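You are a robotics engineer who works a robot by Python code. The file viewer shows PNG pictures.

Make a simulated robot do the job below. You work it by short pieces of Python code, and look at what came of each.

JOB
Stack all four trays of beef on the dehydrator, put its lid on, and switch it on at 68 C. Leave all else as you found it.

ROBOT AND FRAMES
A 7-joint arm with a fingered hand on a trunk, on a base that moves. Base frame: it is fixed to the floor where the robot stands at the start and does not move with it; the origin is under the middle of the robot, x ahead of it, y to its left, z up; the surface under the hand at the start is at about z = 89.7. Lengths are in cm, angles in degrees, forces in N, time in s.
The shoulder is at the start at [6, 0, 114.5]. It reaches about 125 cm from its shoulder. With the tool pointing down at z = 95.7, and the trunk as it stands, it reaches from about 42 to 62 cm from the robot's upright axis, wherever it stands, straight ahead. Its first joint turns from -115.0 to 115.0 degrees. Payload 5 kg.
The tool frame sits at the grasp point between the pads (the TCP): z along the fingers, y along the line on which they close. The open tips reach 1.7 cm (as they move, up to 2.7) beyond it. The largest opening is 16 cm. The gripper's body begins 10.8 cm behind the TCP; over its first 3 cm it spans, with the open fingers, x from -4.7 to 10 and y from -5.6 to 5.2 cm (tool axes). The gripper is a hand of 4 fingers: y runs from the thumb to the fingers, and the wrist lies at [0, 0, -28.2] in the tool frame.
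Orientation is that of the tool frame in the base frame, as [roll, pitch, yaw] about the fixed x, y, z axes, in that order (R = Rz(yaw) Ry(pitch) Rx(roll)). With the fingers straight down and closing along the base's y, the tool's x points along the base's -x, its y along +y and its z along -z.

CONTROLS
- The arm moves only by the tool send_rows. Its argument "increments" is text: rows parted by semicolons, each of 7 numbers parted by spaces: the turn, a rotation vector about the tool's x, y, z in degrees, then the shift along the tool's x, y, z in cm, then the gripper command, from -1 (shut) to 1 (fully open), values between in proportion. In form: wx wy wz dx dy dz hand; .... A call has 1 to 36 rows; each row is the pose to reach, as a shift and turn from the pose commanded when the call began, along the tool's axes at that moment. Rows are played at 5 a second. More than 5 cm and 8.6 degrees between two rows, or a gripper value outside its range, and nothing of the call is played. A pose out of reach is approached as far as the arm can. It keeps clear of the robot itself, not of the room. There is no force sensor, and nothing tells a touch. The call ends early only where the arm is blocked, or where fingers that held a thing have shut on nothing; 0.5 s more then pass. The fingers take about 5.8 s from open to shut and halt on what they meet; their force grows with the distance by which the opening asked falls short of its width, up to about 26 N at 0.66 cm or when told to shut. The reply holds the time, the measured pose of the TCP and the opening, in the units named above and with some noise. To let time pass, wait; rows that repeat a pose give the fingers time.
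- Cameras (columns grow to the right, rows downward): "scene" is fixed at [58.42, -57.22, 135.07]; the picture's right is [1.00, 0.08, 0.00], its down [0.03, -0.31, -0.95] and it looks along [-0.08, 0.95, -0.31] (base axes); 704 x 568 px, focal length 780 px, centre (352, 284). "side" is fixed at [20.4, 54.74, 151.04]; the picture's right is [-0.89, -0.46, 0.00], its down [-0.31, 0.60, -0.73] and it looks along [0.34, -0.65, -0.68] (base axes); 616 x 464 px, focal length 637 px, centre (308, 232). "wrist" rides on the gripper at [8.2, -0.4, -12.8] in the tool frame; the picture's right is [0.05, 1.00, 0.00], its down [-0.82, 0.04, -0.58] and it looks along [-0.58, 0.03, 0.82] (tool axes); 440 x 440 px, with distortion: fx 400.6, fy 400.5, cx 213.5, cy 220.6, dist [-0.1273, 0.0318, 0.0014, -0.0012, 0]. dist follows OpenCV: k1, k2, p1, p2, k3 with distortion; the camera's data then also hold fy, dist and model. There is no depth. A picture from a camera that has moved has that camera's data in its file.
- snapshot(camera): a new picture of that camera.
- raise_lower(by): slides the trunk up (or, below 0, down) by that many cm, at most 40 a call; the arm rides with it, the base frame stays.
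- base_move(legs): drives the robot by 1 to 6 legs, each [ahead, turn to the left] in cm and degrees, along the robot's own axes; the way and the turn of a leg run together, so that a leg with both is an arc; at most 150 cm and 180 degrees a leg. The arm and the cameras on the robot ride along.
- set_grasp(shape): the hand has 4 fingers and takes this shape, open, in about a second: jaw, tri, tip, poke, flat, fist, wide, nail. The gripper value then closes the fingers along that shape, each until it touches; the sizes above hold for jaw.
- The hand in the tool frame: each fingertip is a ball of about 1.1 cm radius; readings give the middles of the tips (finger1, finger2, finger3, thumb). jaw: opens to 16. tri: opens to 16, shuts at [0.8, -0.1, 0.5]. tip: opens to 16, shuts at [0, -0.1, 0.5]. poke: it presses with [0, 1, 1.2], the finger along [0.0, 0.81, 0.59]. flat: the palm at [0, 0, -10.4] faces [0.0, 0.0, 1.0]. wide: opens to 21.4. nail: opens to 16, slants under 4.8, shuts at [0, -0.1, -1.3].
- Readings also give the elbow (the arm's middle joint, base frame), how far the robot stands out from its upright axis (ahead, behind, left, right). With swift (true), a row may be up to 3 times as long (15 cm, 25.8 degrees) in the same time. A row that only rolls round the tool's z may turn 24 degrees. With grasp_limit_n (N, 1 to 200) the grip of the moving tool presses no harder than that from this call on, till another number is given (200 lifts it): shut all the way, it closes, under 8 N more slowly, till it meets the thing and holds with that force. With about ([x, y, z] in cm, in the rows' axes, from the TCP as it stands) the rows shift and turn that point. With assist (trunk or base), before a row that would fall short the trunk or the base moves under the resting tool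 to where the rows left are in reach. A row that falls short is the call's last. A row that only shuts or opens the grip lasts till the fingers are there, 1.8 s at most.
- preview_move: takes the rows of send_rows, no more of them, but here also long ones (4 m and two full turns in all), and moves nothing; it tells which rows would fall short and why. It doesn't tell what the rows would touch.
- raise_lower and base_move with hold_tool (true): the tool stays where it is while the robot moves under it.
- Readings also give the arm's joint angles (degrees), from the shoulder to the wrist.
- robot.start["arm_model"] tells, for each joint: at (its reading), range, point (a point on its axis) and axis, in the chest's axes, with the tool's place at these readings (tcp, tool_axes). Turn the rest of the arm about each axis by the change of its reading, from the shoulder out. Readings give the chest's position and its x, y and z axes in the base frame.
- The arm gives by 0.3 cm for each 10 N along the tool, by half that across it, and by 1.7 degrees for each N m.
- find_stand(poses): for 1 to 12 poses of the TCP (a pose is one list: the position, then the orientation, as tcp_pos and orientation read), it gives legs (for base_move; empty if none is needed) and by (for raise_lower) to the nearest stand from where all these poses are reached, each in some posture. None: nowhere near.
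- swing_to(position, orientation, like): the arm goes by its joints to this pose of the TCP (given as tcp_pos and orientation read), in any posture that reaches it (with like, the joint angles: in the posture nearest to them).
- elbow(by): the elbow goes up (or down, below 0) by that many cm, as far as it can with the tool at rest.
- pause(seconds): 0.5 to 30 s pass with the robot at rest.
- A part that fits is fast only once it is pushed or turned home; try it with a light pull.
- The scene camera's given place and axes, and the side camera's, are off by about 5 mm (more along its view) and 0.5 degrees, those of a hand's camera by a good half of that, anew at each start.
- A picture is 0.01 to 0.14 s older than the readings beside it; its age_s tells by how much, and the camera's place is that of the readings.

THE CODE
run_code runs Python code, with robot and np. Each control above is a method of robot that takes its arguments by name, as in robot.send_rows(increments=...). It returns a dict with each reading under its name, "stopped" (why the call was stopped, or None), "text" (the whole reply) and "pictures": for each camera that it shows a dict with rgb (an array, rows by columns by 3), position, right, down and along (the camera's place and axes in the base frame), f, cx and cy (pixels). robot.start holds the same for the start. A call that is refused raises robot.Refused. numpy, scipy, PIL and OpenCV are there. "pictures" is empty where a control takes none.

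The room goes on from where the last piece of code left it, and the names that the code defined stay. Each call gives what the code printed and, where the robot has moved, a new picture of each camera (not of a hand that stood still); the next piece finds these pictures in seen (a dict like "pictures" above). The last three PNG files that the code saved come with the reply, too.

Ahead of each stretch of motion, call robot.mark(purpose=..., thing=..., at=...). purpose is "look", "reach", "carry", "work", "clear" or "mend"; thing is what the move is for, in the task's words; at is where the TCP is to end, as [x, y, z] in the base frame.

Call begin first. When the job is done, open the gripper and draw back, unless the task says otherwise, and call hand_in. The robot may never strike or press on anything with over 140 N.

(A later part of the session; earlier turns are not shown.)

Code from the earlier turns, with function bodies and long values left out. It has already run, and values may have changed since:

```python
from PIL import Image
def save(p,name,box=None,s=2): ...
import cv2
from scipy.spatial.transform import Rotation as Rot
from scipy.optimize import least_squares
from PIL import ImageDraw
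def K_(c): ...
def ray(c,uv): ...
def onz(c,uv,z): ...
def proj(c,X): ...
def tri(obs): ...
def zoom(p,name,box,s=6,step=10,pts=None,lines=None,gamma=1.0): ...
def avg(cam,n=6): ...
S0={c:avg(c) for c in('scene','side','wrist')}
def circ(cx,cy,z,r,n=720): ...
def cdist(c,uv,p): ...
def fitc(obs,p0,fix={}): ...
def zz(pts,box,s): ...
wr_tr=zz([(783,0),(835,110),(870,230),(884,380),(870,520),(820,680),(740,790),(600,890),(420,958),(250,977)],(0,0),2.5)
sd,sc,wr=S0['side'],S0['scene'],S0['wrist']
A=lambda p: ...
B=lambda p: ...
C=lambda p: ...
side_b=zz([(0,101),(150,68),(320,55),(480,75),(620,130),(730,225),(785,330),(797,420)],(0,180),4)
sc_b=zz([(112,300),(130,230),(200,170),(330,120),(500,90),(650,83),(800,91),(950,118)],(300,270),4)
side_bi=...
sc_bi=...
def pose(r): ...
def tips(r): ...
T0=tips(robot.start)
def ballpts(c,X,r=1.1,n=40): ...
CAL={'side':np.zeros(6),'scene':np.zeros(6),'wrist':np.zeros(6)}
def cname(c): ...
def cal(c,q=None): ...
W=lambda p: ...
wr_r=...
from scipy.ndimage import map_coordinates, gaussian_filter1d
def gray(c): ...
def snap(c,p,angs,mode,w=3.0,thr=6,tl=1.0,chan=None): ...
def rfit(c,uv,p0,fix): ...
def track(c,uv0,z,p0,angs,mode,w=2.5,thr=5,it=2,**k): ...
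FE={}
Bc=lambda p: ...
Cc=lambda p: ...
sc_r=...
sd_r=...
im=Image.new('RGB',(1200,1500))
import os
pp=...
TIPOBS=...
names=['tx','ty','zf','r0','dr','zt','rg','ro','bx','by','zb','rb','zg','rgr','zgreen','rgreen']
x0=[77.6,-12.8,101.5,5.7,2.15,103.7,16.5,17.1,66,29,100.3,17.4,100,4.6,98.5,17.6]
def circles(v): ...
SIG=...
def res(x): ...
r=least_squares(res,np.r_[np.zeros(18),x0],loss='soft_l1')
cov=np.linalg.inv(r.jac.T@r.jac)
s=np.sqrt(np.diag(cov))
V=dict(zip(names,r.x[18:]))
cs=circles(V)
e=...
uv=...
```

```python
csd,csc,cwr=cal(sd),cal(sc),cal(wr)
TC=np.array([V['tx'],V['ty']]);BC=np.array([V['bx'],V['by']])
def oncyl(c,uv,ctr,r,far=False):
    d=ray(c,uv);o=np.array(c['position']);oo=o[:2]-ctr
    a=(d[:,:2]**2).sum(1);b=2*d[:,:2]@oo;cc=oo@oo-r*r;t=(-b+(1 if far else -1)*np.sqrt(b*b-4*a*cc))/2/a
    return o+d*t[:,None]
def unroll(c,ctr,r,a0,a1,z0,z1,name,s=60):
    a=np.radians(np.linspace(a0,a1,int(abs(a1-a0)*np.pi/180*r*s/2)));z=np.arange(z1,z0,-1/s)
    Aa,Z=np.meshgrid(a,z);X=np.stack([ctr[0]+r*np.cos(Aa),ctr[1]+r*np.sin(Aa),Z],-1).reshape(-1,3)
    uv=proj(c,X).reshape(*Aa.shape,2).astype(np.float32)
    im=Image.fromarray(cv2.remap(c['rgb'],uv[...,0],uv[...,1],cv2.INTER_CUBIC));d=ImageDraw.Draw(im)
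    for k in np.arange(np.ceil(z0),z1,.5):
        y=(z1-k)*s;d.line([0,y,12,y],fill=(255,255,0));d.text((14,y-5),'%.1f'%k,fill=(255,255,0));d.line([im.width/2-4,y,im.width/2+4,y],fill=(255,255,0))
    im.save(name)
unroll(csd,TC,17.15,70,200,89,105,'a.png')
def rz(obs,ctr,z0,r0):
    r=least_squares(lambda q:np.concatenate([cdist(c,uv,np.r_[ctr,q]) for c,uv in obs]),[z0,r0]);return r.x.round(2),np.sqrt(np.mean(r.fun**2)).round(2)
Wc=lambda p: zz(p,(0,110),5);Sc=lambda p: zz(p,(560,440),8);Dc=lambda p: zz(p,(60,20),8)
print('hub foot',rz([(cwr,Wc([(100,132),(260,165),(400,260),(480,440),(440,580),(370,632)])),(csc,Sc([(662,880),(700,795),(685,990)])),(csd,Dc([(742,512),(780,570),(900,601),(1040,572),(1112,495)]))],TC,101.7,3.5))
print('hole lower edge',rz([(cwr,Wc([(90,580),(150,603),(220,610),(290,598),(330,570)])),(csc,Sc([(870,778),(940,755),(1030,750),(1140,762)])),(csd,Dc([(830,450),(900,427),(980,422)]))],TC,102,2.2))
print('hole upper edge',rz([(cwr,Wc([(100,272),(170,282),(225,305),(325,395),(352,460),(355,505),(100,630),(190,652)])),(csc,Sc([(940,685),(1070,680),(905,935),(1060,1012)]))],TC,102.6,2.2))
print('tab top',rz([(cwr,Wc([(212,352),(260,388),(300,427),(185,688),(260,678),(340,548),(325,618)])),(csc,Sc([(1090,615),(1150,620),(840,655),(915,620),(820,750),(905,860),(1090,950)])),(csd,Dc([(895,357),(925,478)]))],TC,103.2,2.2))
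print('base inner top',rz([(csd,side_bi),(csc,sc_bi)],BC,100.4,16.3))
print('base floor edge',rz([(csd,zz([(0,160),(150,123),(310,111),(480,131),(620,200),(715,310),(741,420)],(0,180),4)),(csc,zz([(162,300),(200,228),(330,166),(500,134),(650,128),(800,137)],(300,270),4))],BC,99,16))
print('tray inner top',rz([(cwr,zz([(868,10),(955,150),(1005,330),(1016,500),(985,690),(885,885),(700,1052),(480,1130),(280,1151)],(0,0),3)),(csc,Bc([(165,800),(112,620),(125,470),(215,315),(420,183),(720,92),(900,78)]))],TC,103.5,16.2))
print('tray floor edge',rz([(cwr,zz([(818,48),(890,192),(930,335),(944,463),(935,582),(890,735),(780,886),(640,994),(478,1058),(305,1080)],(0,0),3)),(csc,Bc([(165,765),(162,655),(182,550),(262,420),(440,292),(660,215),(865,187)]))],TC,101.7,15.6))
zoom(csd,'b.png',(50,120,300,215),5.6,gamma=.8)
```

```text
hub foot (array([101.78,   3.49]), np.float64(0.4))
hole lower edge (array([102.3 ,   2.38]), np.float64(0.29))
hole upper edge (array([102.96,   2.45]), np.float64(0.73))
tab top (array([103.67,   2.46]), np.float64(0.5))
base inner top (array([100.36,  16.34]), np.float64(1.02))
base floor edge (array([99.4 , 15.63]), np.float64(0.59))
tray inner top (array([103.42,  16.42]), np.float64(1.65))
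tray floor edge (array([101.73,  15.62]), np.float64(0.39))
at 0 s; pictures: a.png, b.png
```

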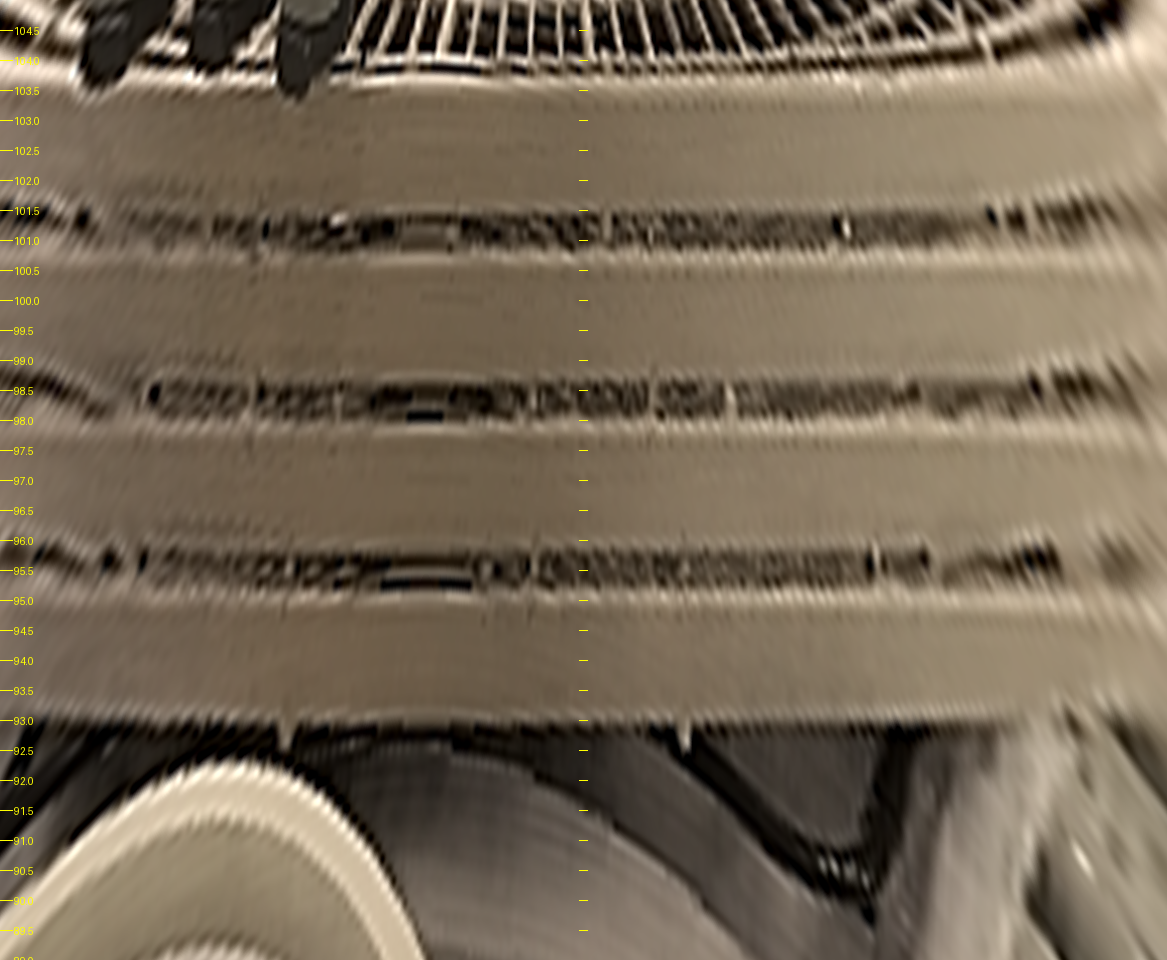

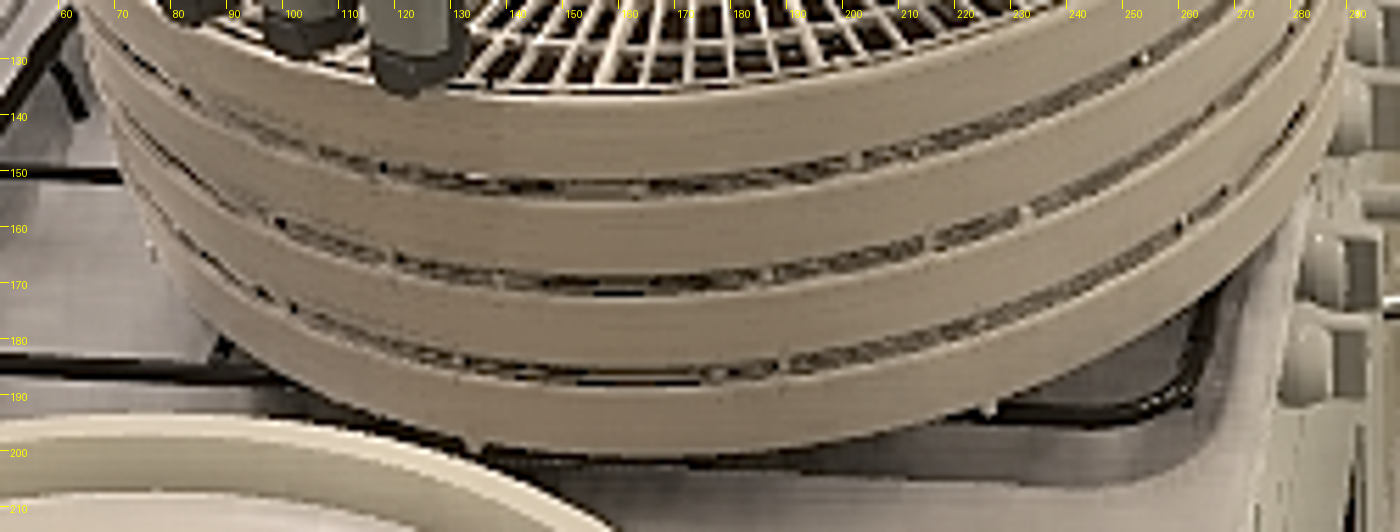

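```python
p0,R0=pose(robot.start)
E=lambda p: zz([p],(520,330),6)[0]
for n,o in [('thumb j3',[(csd,Dc([(1062,205)])[0]),(csc,E((624,668)))]),('thumb j2',[(csd,Cc([(432,83)])[0]),(csc,E((596,272)))])]:
    X,e=tri(o);print(n,(R0.T@(X-p0)).round(2),e)
def onplane(c,uv,P,n):
    d=ray(c,uv);o=np.array(c['position']);t=((np.array(P)-o)@n)/(d@n);return o+d*t[:,None]
for n,uv in [('f1 j3',(578,707)),('f1 j2',(573,437))]:
    X=onplane(csd,Dc([uv]),[70.66-1.15,0,0],np.array([1.,0,0]))[0];print(n,(R0.T@(X-p0)).round(2))

# ---- motion helpers ----
CMD={'p':p0.copy(),'R':R0.copy(),'g':1.0}
def Rdown(yaw): return Rot.from_euler('z',yaw,degrees=True).as_matrix()@np.diag([-1.,1,-1])
def rows_of(path):
    out=[]
    for p,R,g in path:
        w=np.degrees(Rot.from_matrix(CMD['R'].T@R).as_rotvec());d=CMD['R'].T@(np.array(p)-CMD['p'])
        out.append(' '.join('%.3f'%x for x in (*w,*d,g)))
    return '; '.join(out)
def prev(path): return robot.preview_move(increments=rows_of(path))['text']
print(prev([([77.6,-2.9,107],Rdown(0),1),([77.6,-2.9,94.4],Rdown(0),1),([77.6,-2.9,116],Rdown(0),1),([66.2,38,116],Rdown(0),1),([66.2,38,102.6],Rdown(0),1)]))
```

```text
thumb j3 [ 1.32 -8.67 -1.86] [array([0.4, 0.3]), array([ 0.8, -0.7])]
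thumb j2 [ 1.65 -6.92 -5.61] [array([0.1, 0.1]), array([ 0.2, -0.2])]
f1 j3 [ 4.17  8.05 -1.9 ]
f1 j2 [ 4.17  7.   -5.87]
every row is in reach
fingertips at the last pose, as now bent (base frame): [[63.1, 47.0, 102.0], [66.1, 47.0, 102.0], [69.1, 47.0, 102.0], [66.1, 28.8, 102.3]]
at 0 s; pictures: scene, wrist, side
```

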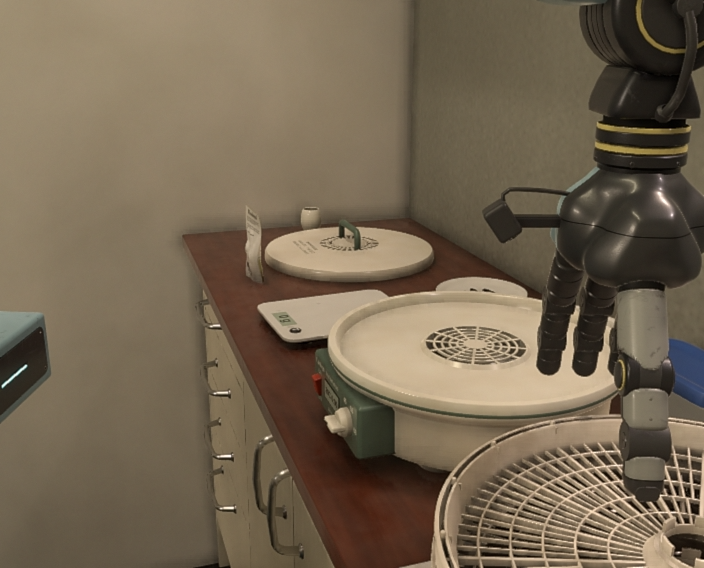

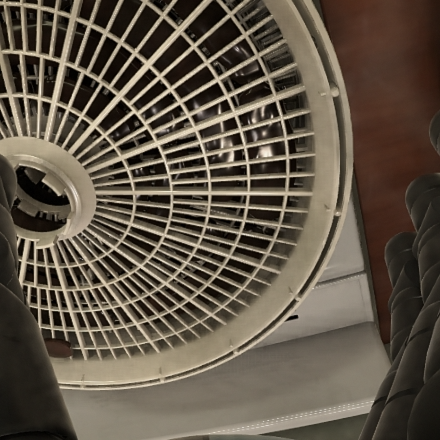

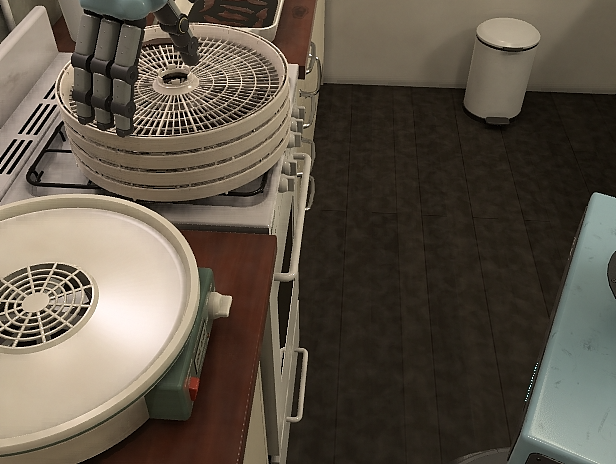

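```python
from scipy.spatial.transform import Slerp
def meas(n=8):
    L=[robot.snapshot(camera='wrist') for i in range(n)]
    p=np.mean([l['tcp_pos'] for l in L],0);R=Rot.from_euler('xyz',[l['orientation'] for l in L],degrees=True).mean().as_matrix()
    ft=np.mean([l['fingertips'] for l in L],0)
    return p,R,ft
p,R,ft=meas();print(p,Rot.from_matrix(R).as_euler('xyz',degrees=True),ft)
CMD['p']=p.copy();CMD['R']=Rdown(0)
def show(r):
    print('t',r['time_s'],'stopped',r['stopped'],'tcp',r['tcp_pos'],'ori',r['orientation'],'w',r['grip_width'])
    print('  cmd',CMD['p'].round(2),'err',(np.array(r['tcp_pos'])-CMD['p']).round(2),'tips',r['fingertips'])
    print('  q',r['joint angles'],'elbow',r['elbow'],'base',r['robot x, y, heading'],'chest z',r['chest position'][2])
def send(path,**k):
    global LAST
    r=robot.send_rows(increments=rows_of(path),**k);LAST=r
    CMD['p']=np.array(path[-1][0],float);CMD['R']=path[-1][1];CMD['g']=path[-1][2]
    show(r)
    if r['stopped']:
        print(r['text']);CMD['p'],CMD['R']=pose(r)
    return r
def glide(way,n=None,v=3.0,w=6.0,rnd=4.0,ease=(True,True)):
    """rows along a rounded polyline from the commanded pose through way=[(p,R,g),...] with eased ends"""
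    way=[(CMD['p'],CMD['R'],CMD['g'])]+[(np.array(p,float),R,g) for p,R,g in way]
    Pp=np.array([x[0] for x in way]);Rs=Rot.from_matrix([x[1] for x in way]);G=np.array([x[2] for x in way],float)
    seg=np.array([max(np.linalg.norm(Pp[i+1]-Pp[i]),np.degrees((Rs[i].inv()*Rs[i+1]).magnitude())*v/w,1e-3) for i in range(len(way)-1)])
    S=np.r_[0,np.cumsum(seg)];N=2001;s=np.linspace(0,S[-1],N)
    Q=Slerp(S,Rs)(np.clip(s,0,S[-1])).as_quat()
    for i in range(1,N):
        if Q[i]@Q[i-1]<0:Q[i]*=-1
    D=np.c_[np.stack([np.interp(s,S,Pp[:,k]) for k in range(3)],1),Q,np.interp(s,S,G)]
    h=int(min(rnd/S[-1]*N,N-2))
    if h>1 and len(way)>2:
        ker=np.hanning(2*h+1);ker/=ker.sum();Ex=np.r_[2*D[0]-D[h:0:-1],D,2*D[-1]-D[-2:-h-2:-1]]
        D=np.stack([np.convolve(Ex[:,k],ker,'valid') for k in range(D.shape[1])],1)
    if n is None: n=int(np.ceil(S[-1]/v+1.5*sum(ease)))
    ramp=min(3.,n/2);i=np.arange(n)+.5
    sp=np.minimum(1,np.minimum(i/ramp if ease[0] else 1,(n-i)/ramp if ease[1] else 1))*np.ones(n)
    u=np.cumsum(sp)/sp.sum();out=[]
    for x in u:
        d=D[int(round(x*(N-1)))];out.append((d[:3].copy(),Rot.from_quat(d[3:7]).as_matrix(),float(np.clip(d[7],-1,1))))
    out[-1]=way[-1]
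    return out
robot.mark(purpose='reach',thing='top tray of beef',at=[77.6,-2.9,103.2])
r=robot.set_grasp(shape='wide');show(r)
r=send(glide([([77.62,-2.9,106.0],Rdown(0),0.63)],n=5))
print(tips(r))
```

```text
Traceback (most recent call last):
  File "code12", line 8, in <module>
    p,R,ft=meas();print(p,Rot.from_matrix(R).as_euler('xyz',degrees=True),ft)
           ~~~~^^
  File "code12", line 5, in meas
    p=np.mean([l['tcp_pos'] for l in L],0);R=Rot.from_euler('xyz',[l['orientation'] for l in L],degrees=True).mean().as_matrix()
               ~^^^^^^^^^^^
KeyError: 'tcp_pos'
at 0 s; pictures: none, as the robot has not moved
```

```python
r=robot.snapshot(camera='wrist');print({k:v for k,v in r.items() if k!='pictures'})
print([robot.snapshot(camera='wrist')['pictures']['wrist']['position'] for i in range(5)])
r=robot.preview_move(increments='0 0 0 0 0 0 1');print({k:v for k,v in r.items() if k!='pictures'})
```

```text
{'stopped': None, 'text': 'taken', 'taken': ''}
[array([ 65.49,  -3.26, 120.58]), array([ 65.49,  -3.26, 120.58]), array([ 65.49,  -3.26, 120.58]), array([ 65.49,  -3.26, 120.58]), array([ 65.49,  -3.26, 120.58])]
{'stopped': None, 'text': 'every row is in reach\nfingertips at the last pose, as now bent (base frame): [[70.6, 6.2, 107.2], [73.6, 6.2, 107.2], [76.6, 6.2, 107.2], [73.6, -12.0, 107.5]]', 'every row is in reach': '', 'fingertips at the last pose, as now bent (base frame)': [[70.6, 6.2, 107.2], [73.6, 6.2, 107.2], [76.6, 6.2, 107.2], [73.6, -12.0, 107.5]]}
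at 0 s; pictures: scene, wrist, side
```

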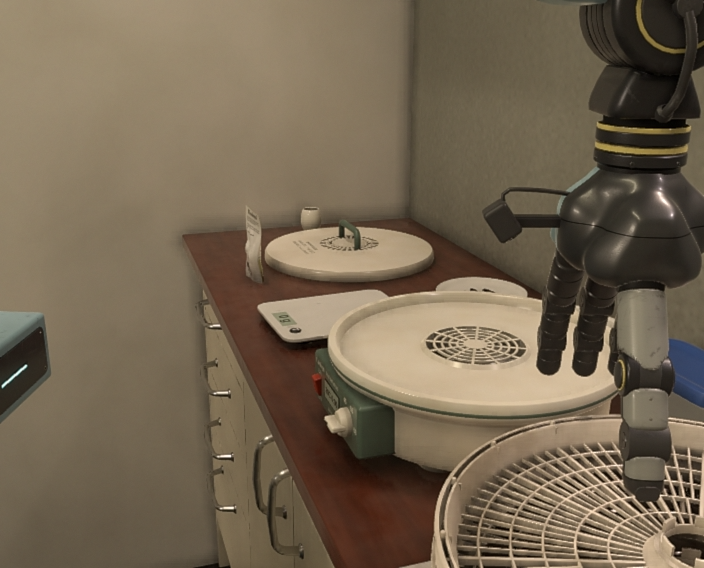

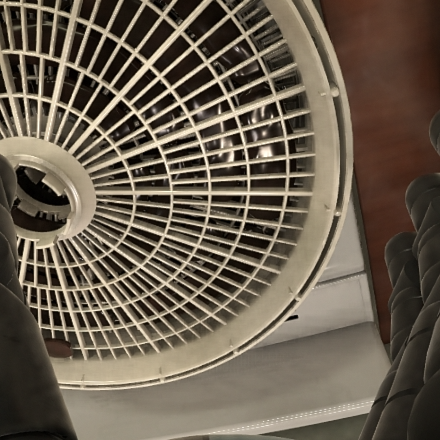

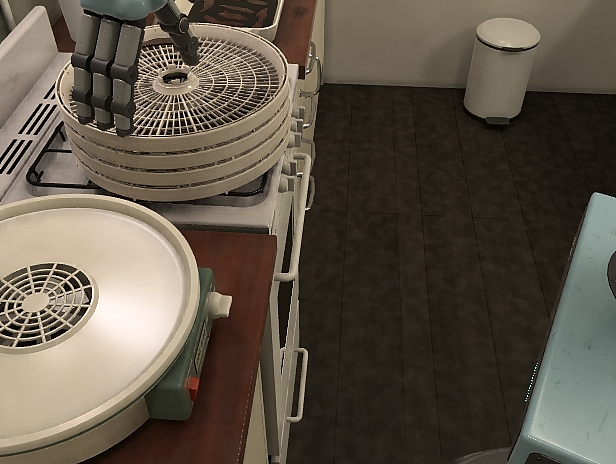

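```python
CMD['p']=np.array([73.62,-2.75,107.87]);CMD['R']=Rdown(0)
def show(r):
    print('t',r['time_s'],'stopped',r['stopped'],'tcp',r['tcp_pos'],'ori',r['orientation'],'w',r['grip_width'])
    print('  cmd',CMD['p'].round(2),'err',(np.array(r['tcp_pos'])-CMD['p']).round(2),'tips',r['fingertips'])
    print('  q',r['joint angles'],'elbow',r['elbow'],'base',r['robot x, y, heading'],'chest z',r['chest position'][2])
def send(path,**k):
    global LAST
    r=robot.send_rows(increments=rows_of(path),**k);LAST=r
    CMD['p']=np.array(path[-1][0],float);CMD['R']=path[-1][1];CMD['g']=path[-1][2]
    show(r)
    if r['stopped']:
        print(r['text']);CMD['p'],CMD['R']=pose(r)
    return r
def glide(way,n=None,v=3.0,w=6.0,rnd=4.0,ease=(True,True),start=None):
    """rows along a rounded polyline from the commanded pose through way=[(p,R,g),...] with eased ends"""
    way=[start or (CMD['p'],CMD['R'],CMD['g'])]+[(np.array(p,float),R,g) for p,R,g in way]
    Pp=np.array([x[0] for x in way]);Rs=Rot.from_matrix([x[1] for x in way]);G=np.array([x[2] for x in way],float)
    seg=np.array([max(np.linalg.norm(Pp[i+1]-Pp[i]),np.degrees((Rs[i].inv()*Rs[i+1]).magnitude())*v/w,1e-3) for i in range(len(way)-1)])
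    S=np.r_[0,np.cumsum(seg)];N=2001;s=np.linspace(0,S[-1],N)
    Q=Slerp(S,Rs)(np.clip(s,0,S[-1])).as_quat()
    for i in range(1,N):
        if Q[i]@Q[i-1]<0:Q[i]*=-1
    D=np.c_[np.stack([np.interp(s,S,Pp[:,k]) for k in range(3)],1),Q,np.interp(s,S,G)]
    h=int(min(rnd/S[-1]*N,N-2))
    if h>1 and len(way)>2:
        ker=np.hanning(2*h+1);ker/=ker.sum();Ex=np.r_[2*D[0]-D[h:0:-1],D,2*D[-1]-D[-2:-h-2:-1]]
        D=np.stack([np.convolve(Ex[:,k],ker,'valid') for k in range(D.shape[1])],1)
    if n is None: n=int(np.ceil(S[-1]/v+1.5*sum(ease)))
    ramp=min(3.,n/2);i=np.arange(n)+.5
    sp=np.minimum(1,np.minimum(i/ramp if ease[0] else 1,(n-i)/ramp if ease[1] else 1))*np.ones(n)
    u=np.cumsum(sp)/sp.sum();out=[]
    for x in u:
        d=D[int(round(x*(N-1)))];out.append((d[:3].copy(),Rot.from_quat(d[3:7]).as_matrix(),float(np.clip(d[7],-1,1))))
    out[-1]=way[-1]
    return out
robot.mark(purpose='reach',thing='top tray of beef',at=[77.6,-2.9,103.2])
r=robot.set_grasp(shape='wide');show(r)
r=send(glide([([77.62,-2.9,106.2],Rdown(0),0.63)],n=6))
print(tips(r))
```

```text
t 0.9 stopped None tcp [73.68, -2.72, 107.83] ori [-180.0, 0.0, -180.0] w 21.14
  cmd [ 73.62  -2.75 107.87] err [ 0.06  0.03 -0.04] tips [[2.97, 11.79, -1.12], [0.11, 11.81, -1.09], [-3.03, 11.79, -1.13], [0.0, -11.92, -1.46]]
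  q [13.6, 27.6, 15.1, 95.5, -8.2, 58.0, -85.7] elbow [32.53, -5.12, 156.82] base [-0.18, -0.15, 0.1] chest z 114.49
t 2.6 stopped None tcp [77.49, -2.94, 106.05] ori [-180.0, -0.1, -180.0] w 17.73
  cmd [ 77.62  -2.9  106.2 ] err [-0.13 -0.04 -0.15] tips [[3.09, 9.92, 0.14], [0.0, 9.95, 0.21], [-2.98, 9.9, 0.02], [-0.01, -10.07, -0.04]]
  q [12.5, 32.6, 14.7, 89.5, -9.2, 59.2, -85.4] elbow [36.13, -5.3, 154.28] base [-0.18, -0.15, 0.1] chest z 114.49
[[ 74.39976036   6.98       105.91539328]
 [ 77.48963348   7.01       105.84000032]
 [ 80.46996055   6.96       106.02479895]
 [ 77.5000698  -13.01       106.08998249]]
at 3 s; pictures: scene, wrist, side
```

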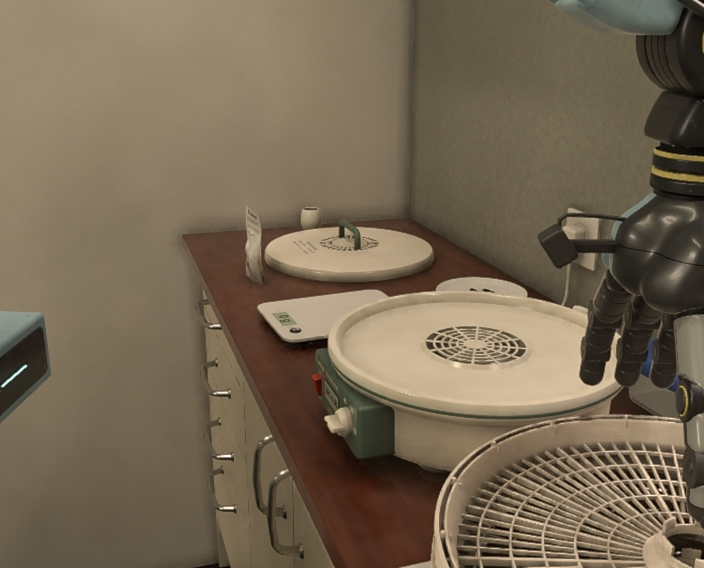

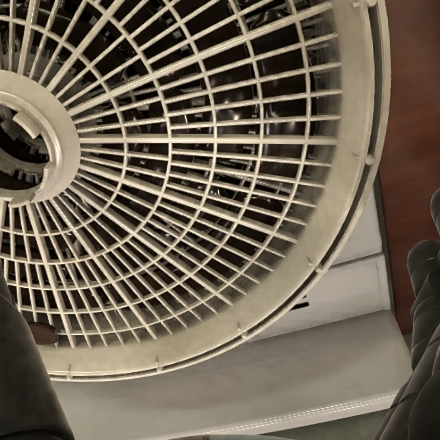

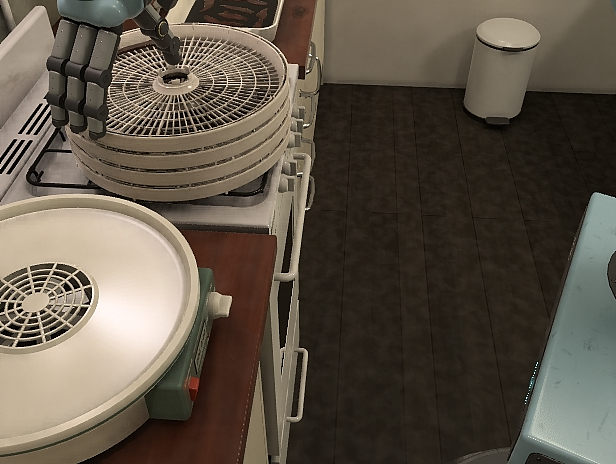

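```python
S1={c:avg(c,4) for c in('scene','side','wrist')};R1=LAST
r=send(glide([([77.7,-2.88,103.3],Rdown(0),0.57)],n=6))
print(tips(r))
a=avg('side',3);zoom(a,'a.png',(30,0,260,170),5.5)
a=avg('scene',3);zoom(a,'b.png',(540,400,704,568),6)
zoom(S1['scene'],'c.png',(530,190,650,330),7)
```

```text
t 4.3 stopped None tcp [77.74, -2.94, 103.28] ori [-180.0, 0.0, -180.0] w 16.53
  cmd [ 77.7   -2.88 103.3 ] err [ 0.04 -0.06 -0.02] tips [[3.02, 9.42, 0.4], [0.04, 9.36, 0.38], [-3.07, 9.44, 0.42], [-0.02, -9.62, 0.18]]
  q [12.4, 34.2, 14.4, 90.6, -9.7, 56.4, -85.0] elbow [36.74, -5.92, 153.11] base [-0.18, -0.15, 0.1] chest z 114.49
[[ 74.72   6.48 102.88]
 [ 77.7    6.42 102.9 ]
 [ 80.81   6.5  102.86]
 [ 77.76 -12.56 103.1 ]]
at 4 s; pictures: scene, wrist, side, a.png, b.png, c.png
```

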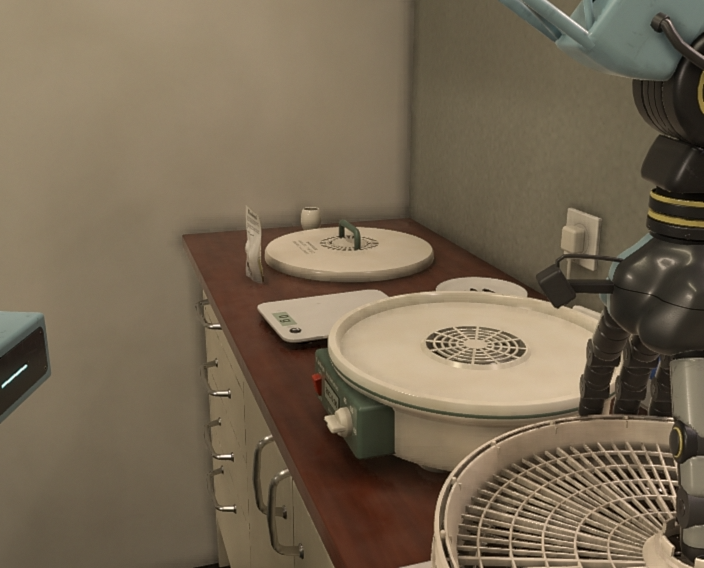

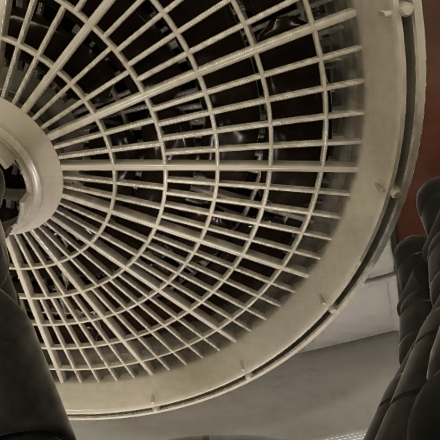

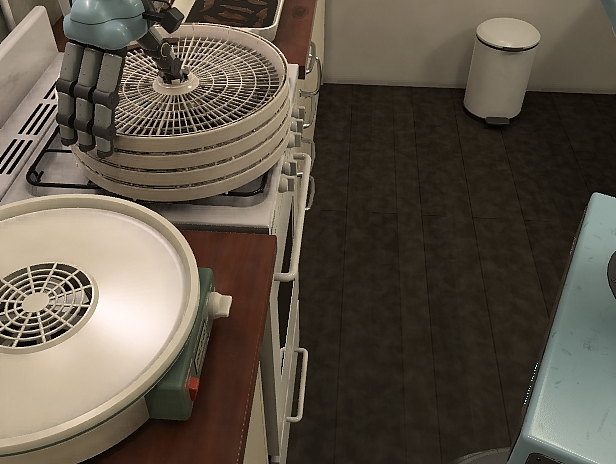

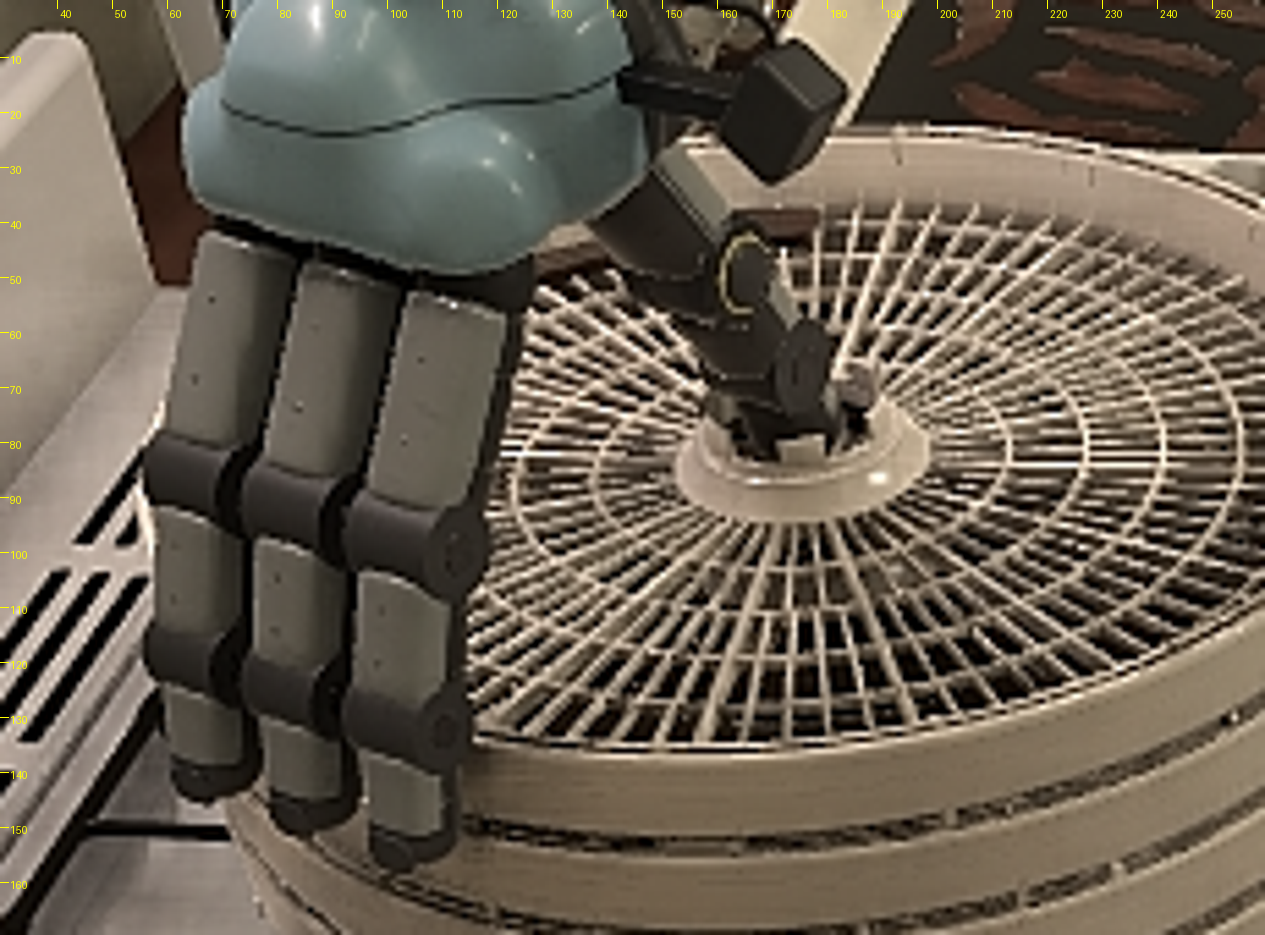

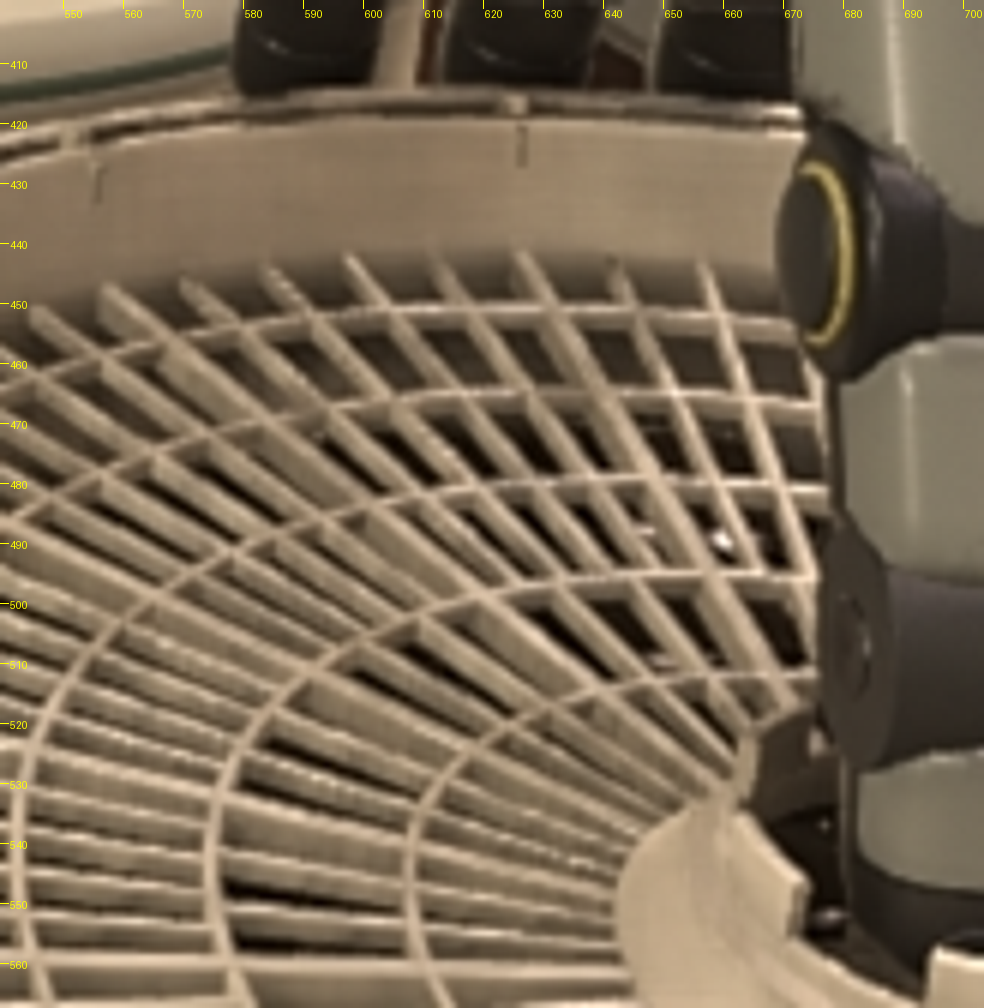

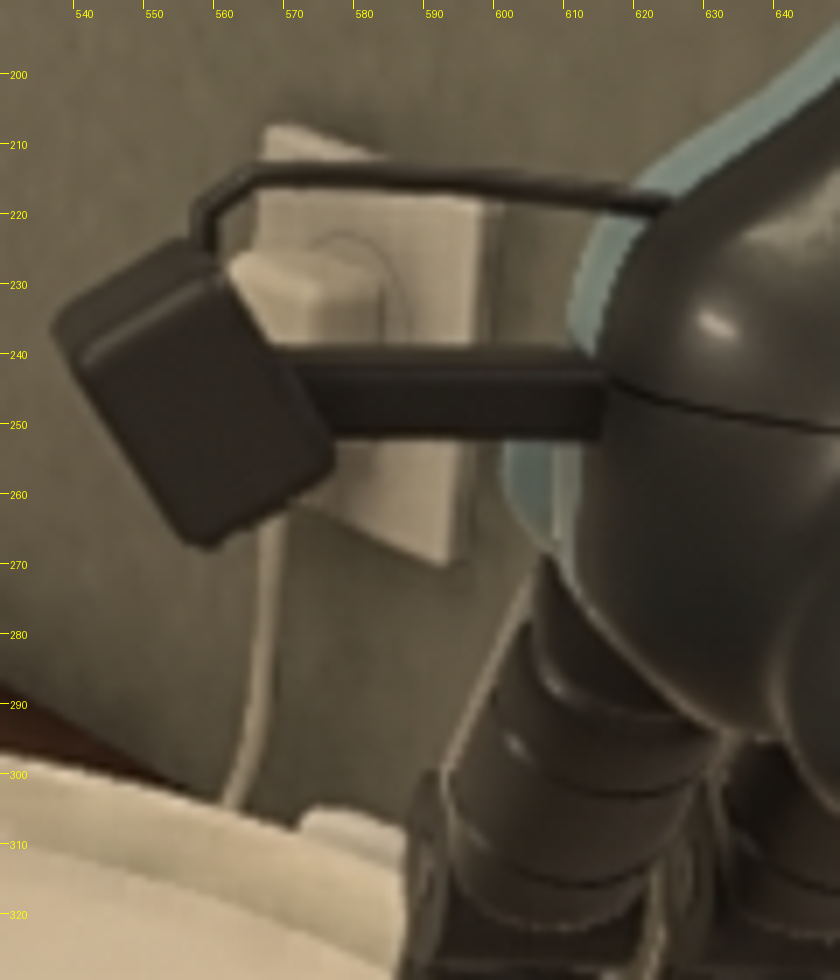

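```python
S2={c:avg(c,4) for c in('scene','side','wrist')};R2=LAST
pp=[77.62,-2.9,103.15]
r=send([(pp,Rdown(0),0.5),(pp,Rdown(0),0.3),(pp,Rdown(0),0.3),(pp,Rdown(0),0.3)])
print(tips(r))
a=avg('side',3);zoom(a,'a.png',(30,0,260,170),5.5)
```

```text
t 6.0 stopped None tcp [77.59, -2.84, 103.07] ori [179.9, 0.0, -180.0] w 14.52
  cmd [ 77.62  -2.9  103.15] err [-0.03  0.06 -0.08] tips [[2.98, 8.04, 0.65], [0.02, 8.28, 0.75], [-3.02, 7.96, 0.66], [-0.04, -8.32, 0.54]]
  q [12.5, 34.2, 14.4, 90.9, -9.6, 56.1, -85.1] elbow [36.72, -5.81, 153.45] base [-0.18, -0.15, 0.1] chest z 114.49
[[ 74.61         5.20112222 102.43403343]
 [ 77.57         5.44129639 102.33445246]
 [ 80.61         5.12113979 102.42389382]
 [ 77.63       -11.15904485 102.51547969]]
at 6 s; pictures: scene, wrist, side, a.png
```

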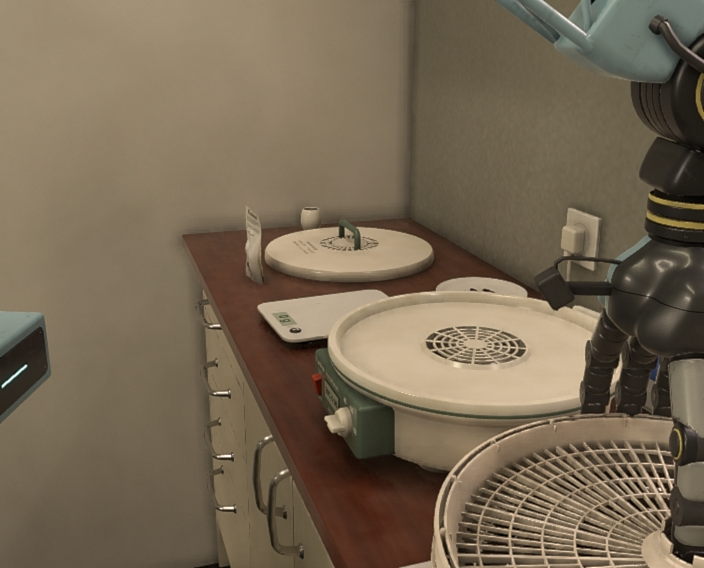

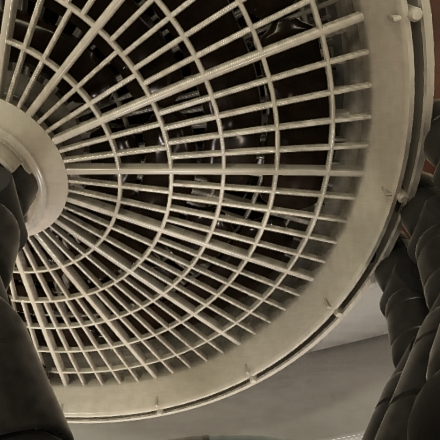

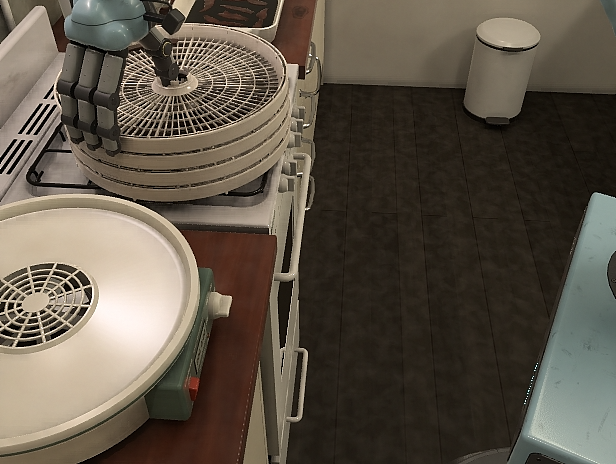

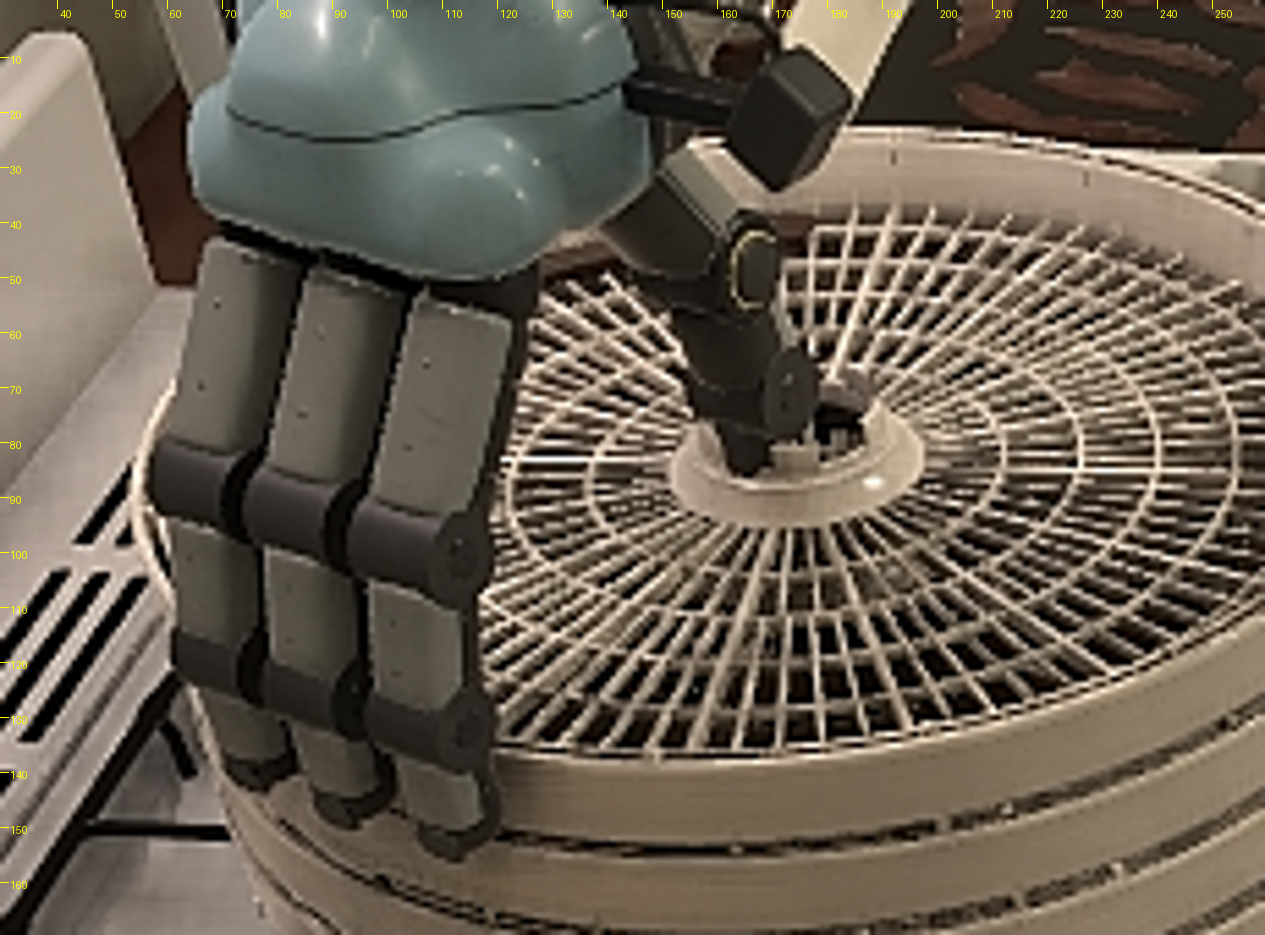

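```python
S3={c:avg(c,4) for c in('scene','side','wrist')};R3=LAST
robot.mark(purpose='carry',thing='top tray of beef',at=[66.25,37.9,103.0])
CMD['g']=-1
r=send([(pp,Rdown(0),-1)]+glide([([77.62,-2.9,106.6],Rdown(0),-1)],n=6))
print(tips(r))
a=avg('side',3);zoom(a,'a.png',(30,0,320,220),4.5)
```

```text
t 7.9 stopped None tcp [77.63, -2.95, 106.53] ori [179.9, 0.0, -180.0] w 14.47
  cmd [ 77.62  -2.9  106.6 ] err [ 0.01 -0.05 -0.07] tips [[2.98, 8.04, 0.65], [0.02, 8.28, 0.75], [-3.02, 7.96, 0.66], [0.0, -8.34, 0.48]]
  q [12.8, 32.4, 14.9, 89.2, -9.0, 59.6, -85.5] elbow [35.88, -5.86, 154.18] base [-0.18, -0.15, 0.1] chest z 114.49
[[ 74.65         5.09112222 105.89403343]
 [ 77.61         5.33129639 105.79445246]
 [ 80.65         5.01113979 105.88389382]
 [ 77.63       -11.28914954 106.03544469]]
at 8 s; pictures: scene, wrist, side, a.png
```

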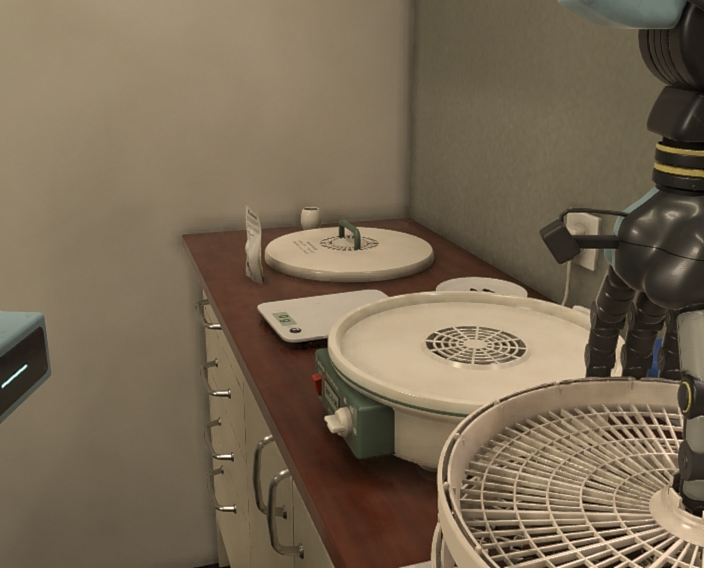

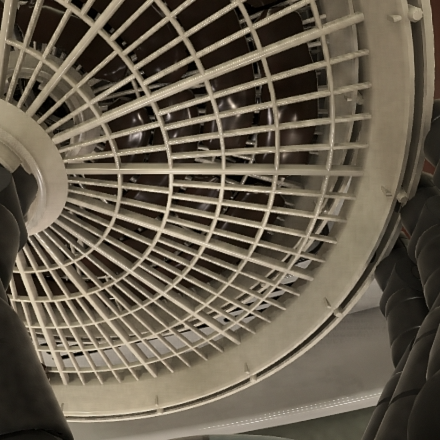

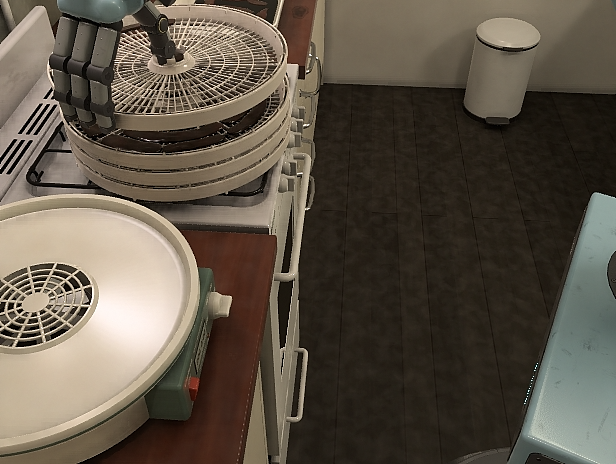

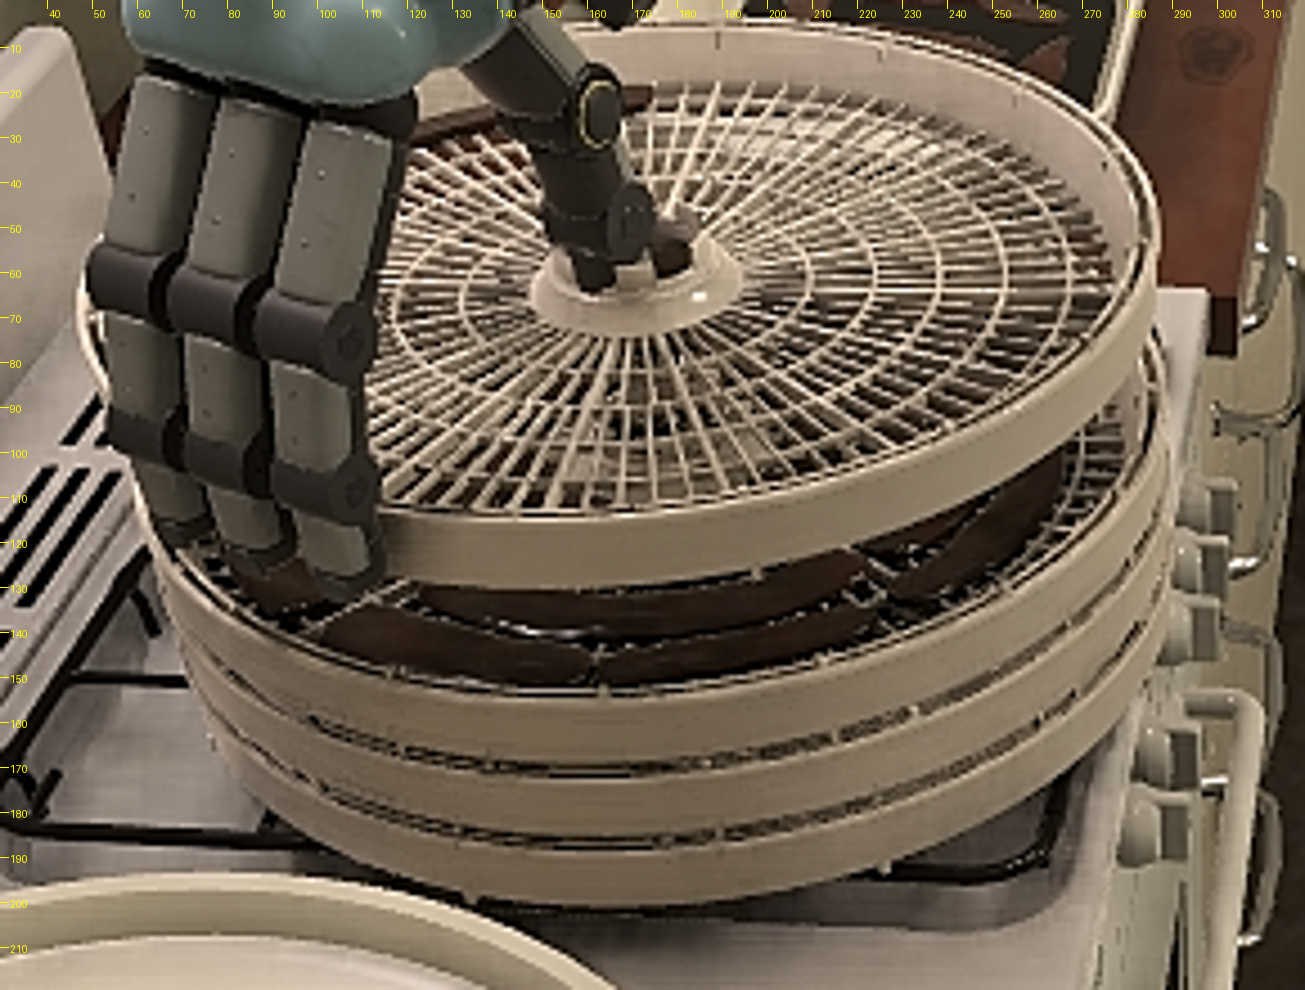

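```python
S4={c:avg(c,4) for c in('scene','side','wrist')};R4=LAST
def local(c,ps):
    """camera expressed in the frame of a disc with pose ps=(x,y,z,tilt_x,tilt_y)"""
    Rm=Rot.from_rotvec(np.radians([ps[3],ps[4],0])).as_matrix();d=dict(c)
    d['position']=Rm.T@(np.array(c['position'])-ps[:3])
    for k in('right','down','along'): d[k]=Rm.T@np.array(c[k])
    return d
DZF=V['zf']-V['zt']
FT={'ring%d'%k:(DZF,V['r0']+k*V['dr'],'ridge') for k in range(5)}
FT['groove']=(0,V['rg'],'valley');FT['trim']=(0,V['ro'],'out-');FT['hub']=(-1.71,3.49,'out-')
def trayfit(S,ps,spec,w0=4,tilt=True,verbose=True,sigz=None):
    ps=np.array(ps,float);z0=ps[2];cc={n:cal(S[n]) for n in S}
    for w in (w0,max(2,w0/2),1.5):
        obs=[]
        for n,f,angs in spec:
            dz,rr,mode=FT[f];uv=snap(local(cc[n],ps),[0,0,dz,rr],angs,mode,w=w*(1.6 if n=='wrist' else 1),thr=4)
            if len(uv)>3: obs.append((n,f,uv))
        def rs(q):
            o=[cdist(local(cc[n],q),uv,np.array([0,0,FT[f][0],FT[f][1]])) for n,f,uv in obs]
            return np.concatenate(o+[q[3:]*(0.3 if tilt else 300),[(q[2]-z0)*(0.3 if sigz is None else 3/sigz)]])
        ps=least_squares(rs,ps,loss='cauchy',f_scale=w/3).x
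    if verbose:
        print('  ',[(n,f,len(uv),round(float(np.median(np.abs(cdist(local(cc[n],ps),uv,np.array([0,0,FT[f][0],FT[f][1]]))))),2)) for n,f,uv in obs])
    return ps.round(3),obs
ar=lambda a,b,s=2.:np.arange(a,b,s)
WSP=[('wrist','ring%d'%k,ar(0,130)) for k in range(5)]+[('wrist','groove',ar(0,65,1)),('wrist','hub',ar(40,130))]
for S,Rr in((S2,R2),(S3,R3),(S4,R4)):
    t=np.array(Rr['tcp_pos']);ps,_=trayfit(S,np.r_[t+[0,-9.7,0.35],0,0],WSP,verbose=False);print(ps,(ps[:3]-t).round(2))
ps2,_=trayfit(S4,ps,[('side','groove',ar(130,330)),('scene','groove',ar(90,210))]+[('scene','ring%d'%k,ar(90,210)) for k in range(5)]+[('side','ring%d'%k,ar(150,260)) for k in range(4)],w0=2);print(ps2)
off=ps[:3]-CMD['p'];print(off)
tgt=np.r_[BC,100.4+2.85]-off;print(tgt)
r=send(glide([([77.0,-0.5,107.3],Rdown(0),-1),([tgt[0]+.5,tgt[1]-2,107.0],Rdown(0),-1),([tgt[0],tgt[1],tgt[2]+1.5],Rdown(0),-1)],v=3.0,rnd=3))
```

```text
[ 7.76870e+01 -1.28130e+01  1.03445e+02  1.00000e-03  2.49000e-01] [-0.05 -9.87  0.16]
[ 7.76390e+01 -1.25440e+01  1.03464e+02  2.90000e-02  1.79000e-01] [ 0.05 -9.7   0.39]
[ 7.77380e+01 -1.26140e+01  1.06967e+02  1.60000e-02  3.53000e-01] [ 0.11 -9.66  0.44]
   [('side', 'groove', 73, 0.2), ('scene', 'groove', 57, 0.21), ('scene', 'ring0', 60, 0.2), ('scene', 'ring1', 59, 0.2), ('scene', 'ring2', 58, 0.19), ('scene', 'ring3', 56, 0.18), ('scene', 'ring4', 57, 0.18), ('side', 'ring0', 55, 0.1), ('side', 'ring1', 55, 0.11), ('side', 'ring2', 55, 0.1), ('side', 'ring3', 54, 0.1)]
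[ 7.76890e+01 -1.25630e+01  1.06893e+02  8.70000e-02  2.70000e-01]
[ 0.118 -9.714  0.367]
[ 66.12954619  37.91507448 102.883     ]
t 11.9 stopped None tcp [66.26, 38.0, 104.49] ori [-180.0, 0.0, -180.0] w 14.47
  cmd [ 66.13  37.92 104.38] err [0.13 0.08 0.11] tips [[2.98, 8.04, 0.65], [0.02, 8.28, 0.75], [-3.02, 7.96, 0.66], [0.0, -8.34, 0.48]]
  q [-18.7, 33.5, 19.1, 91.3, -12.4, 57.3, -48.3] elbow [34.69, 11.46, 153.98] base [-0.18, -0.15, 0.1] chest z 114.49
at 12 s; pictures: scene, wrist, side
```

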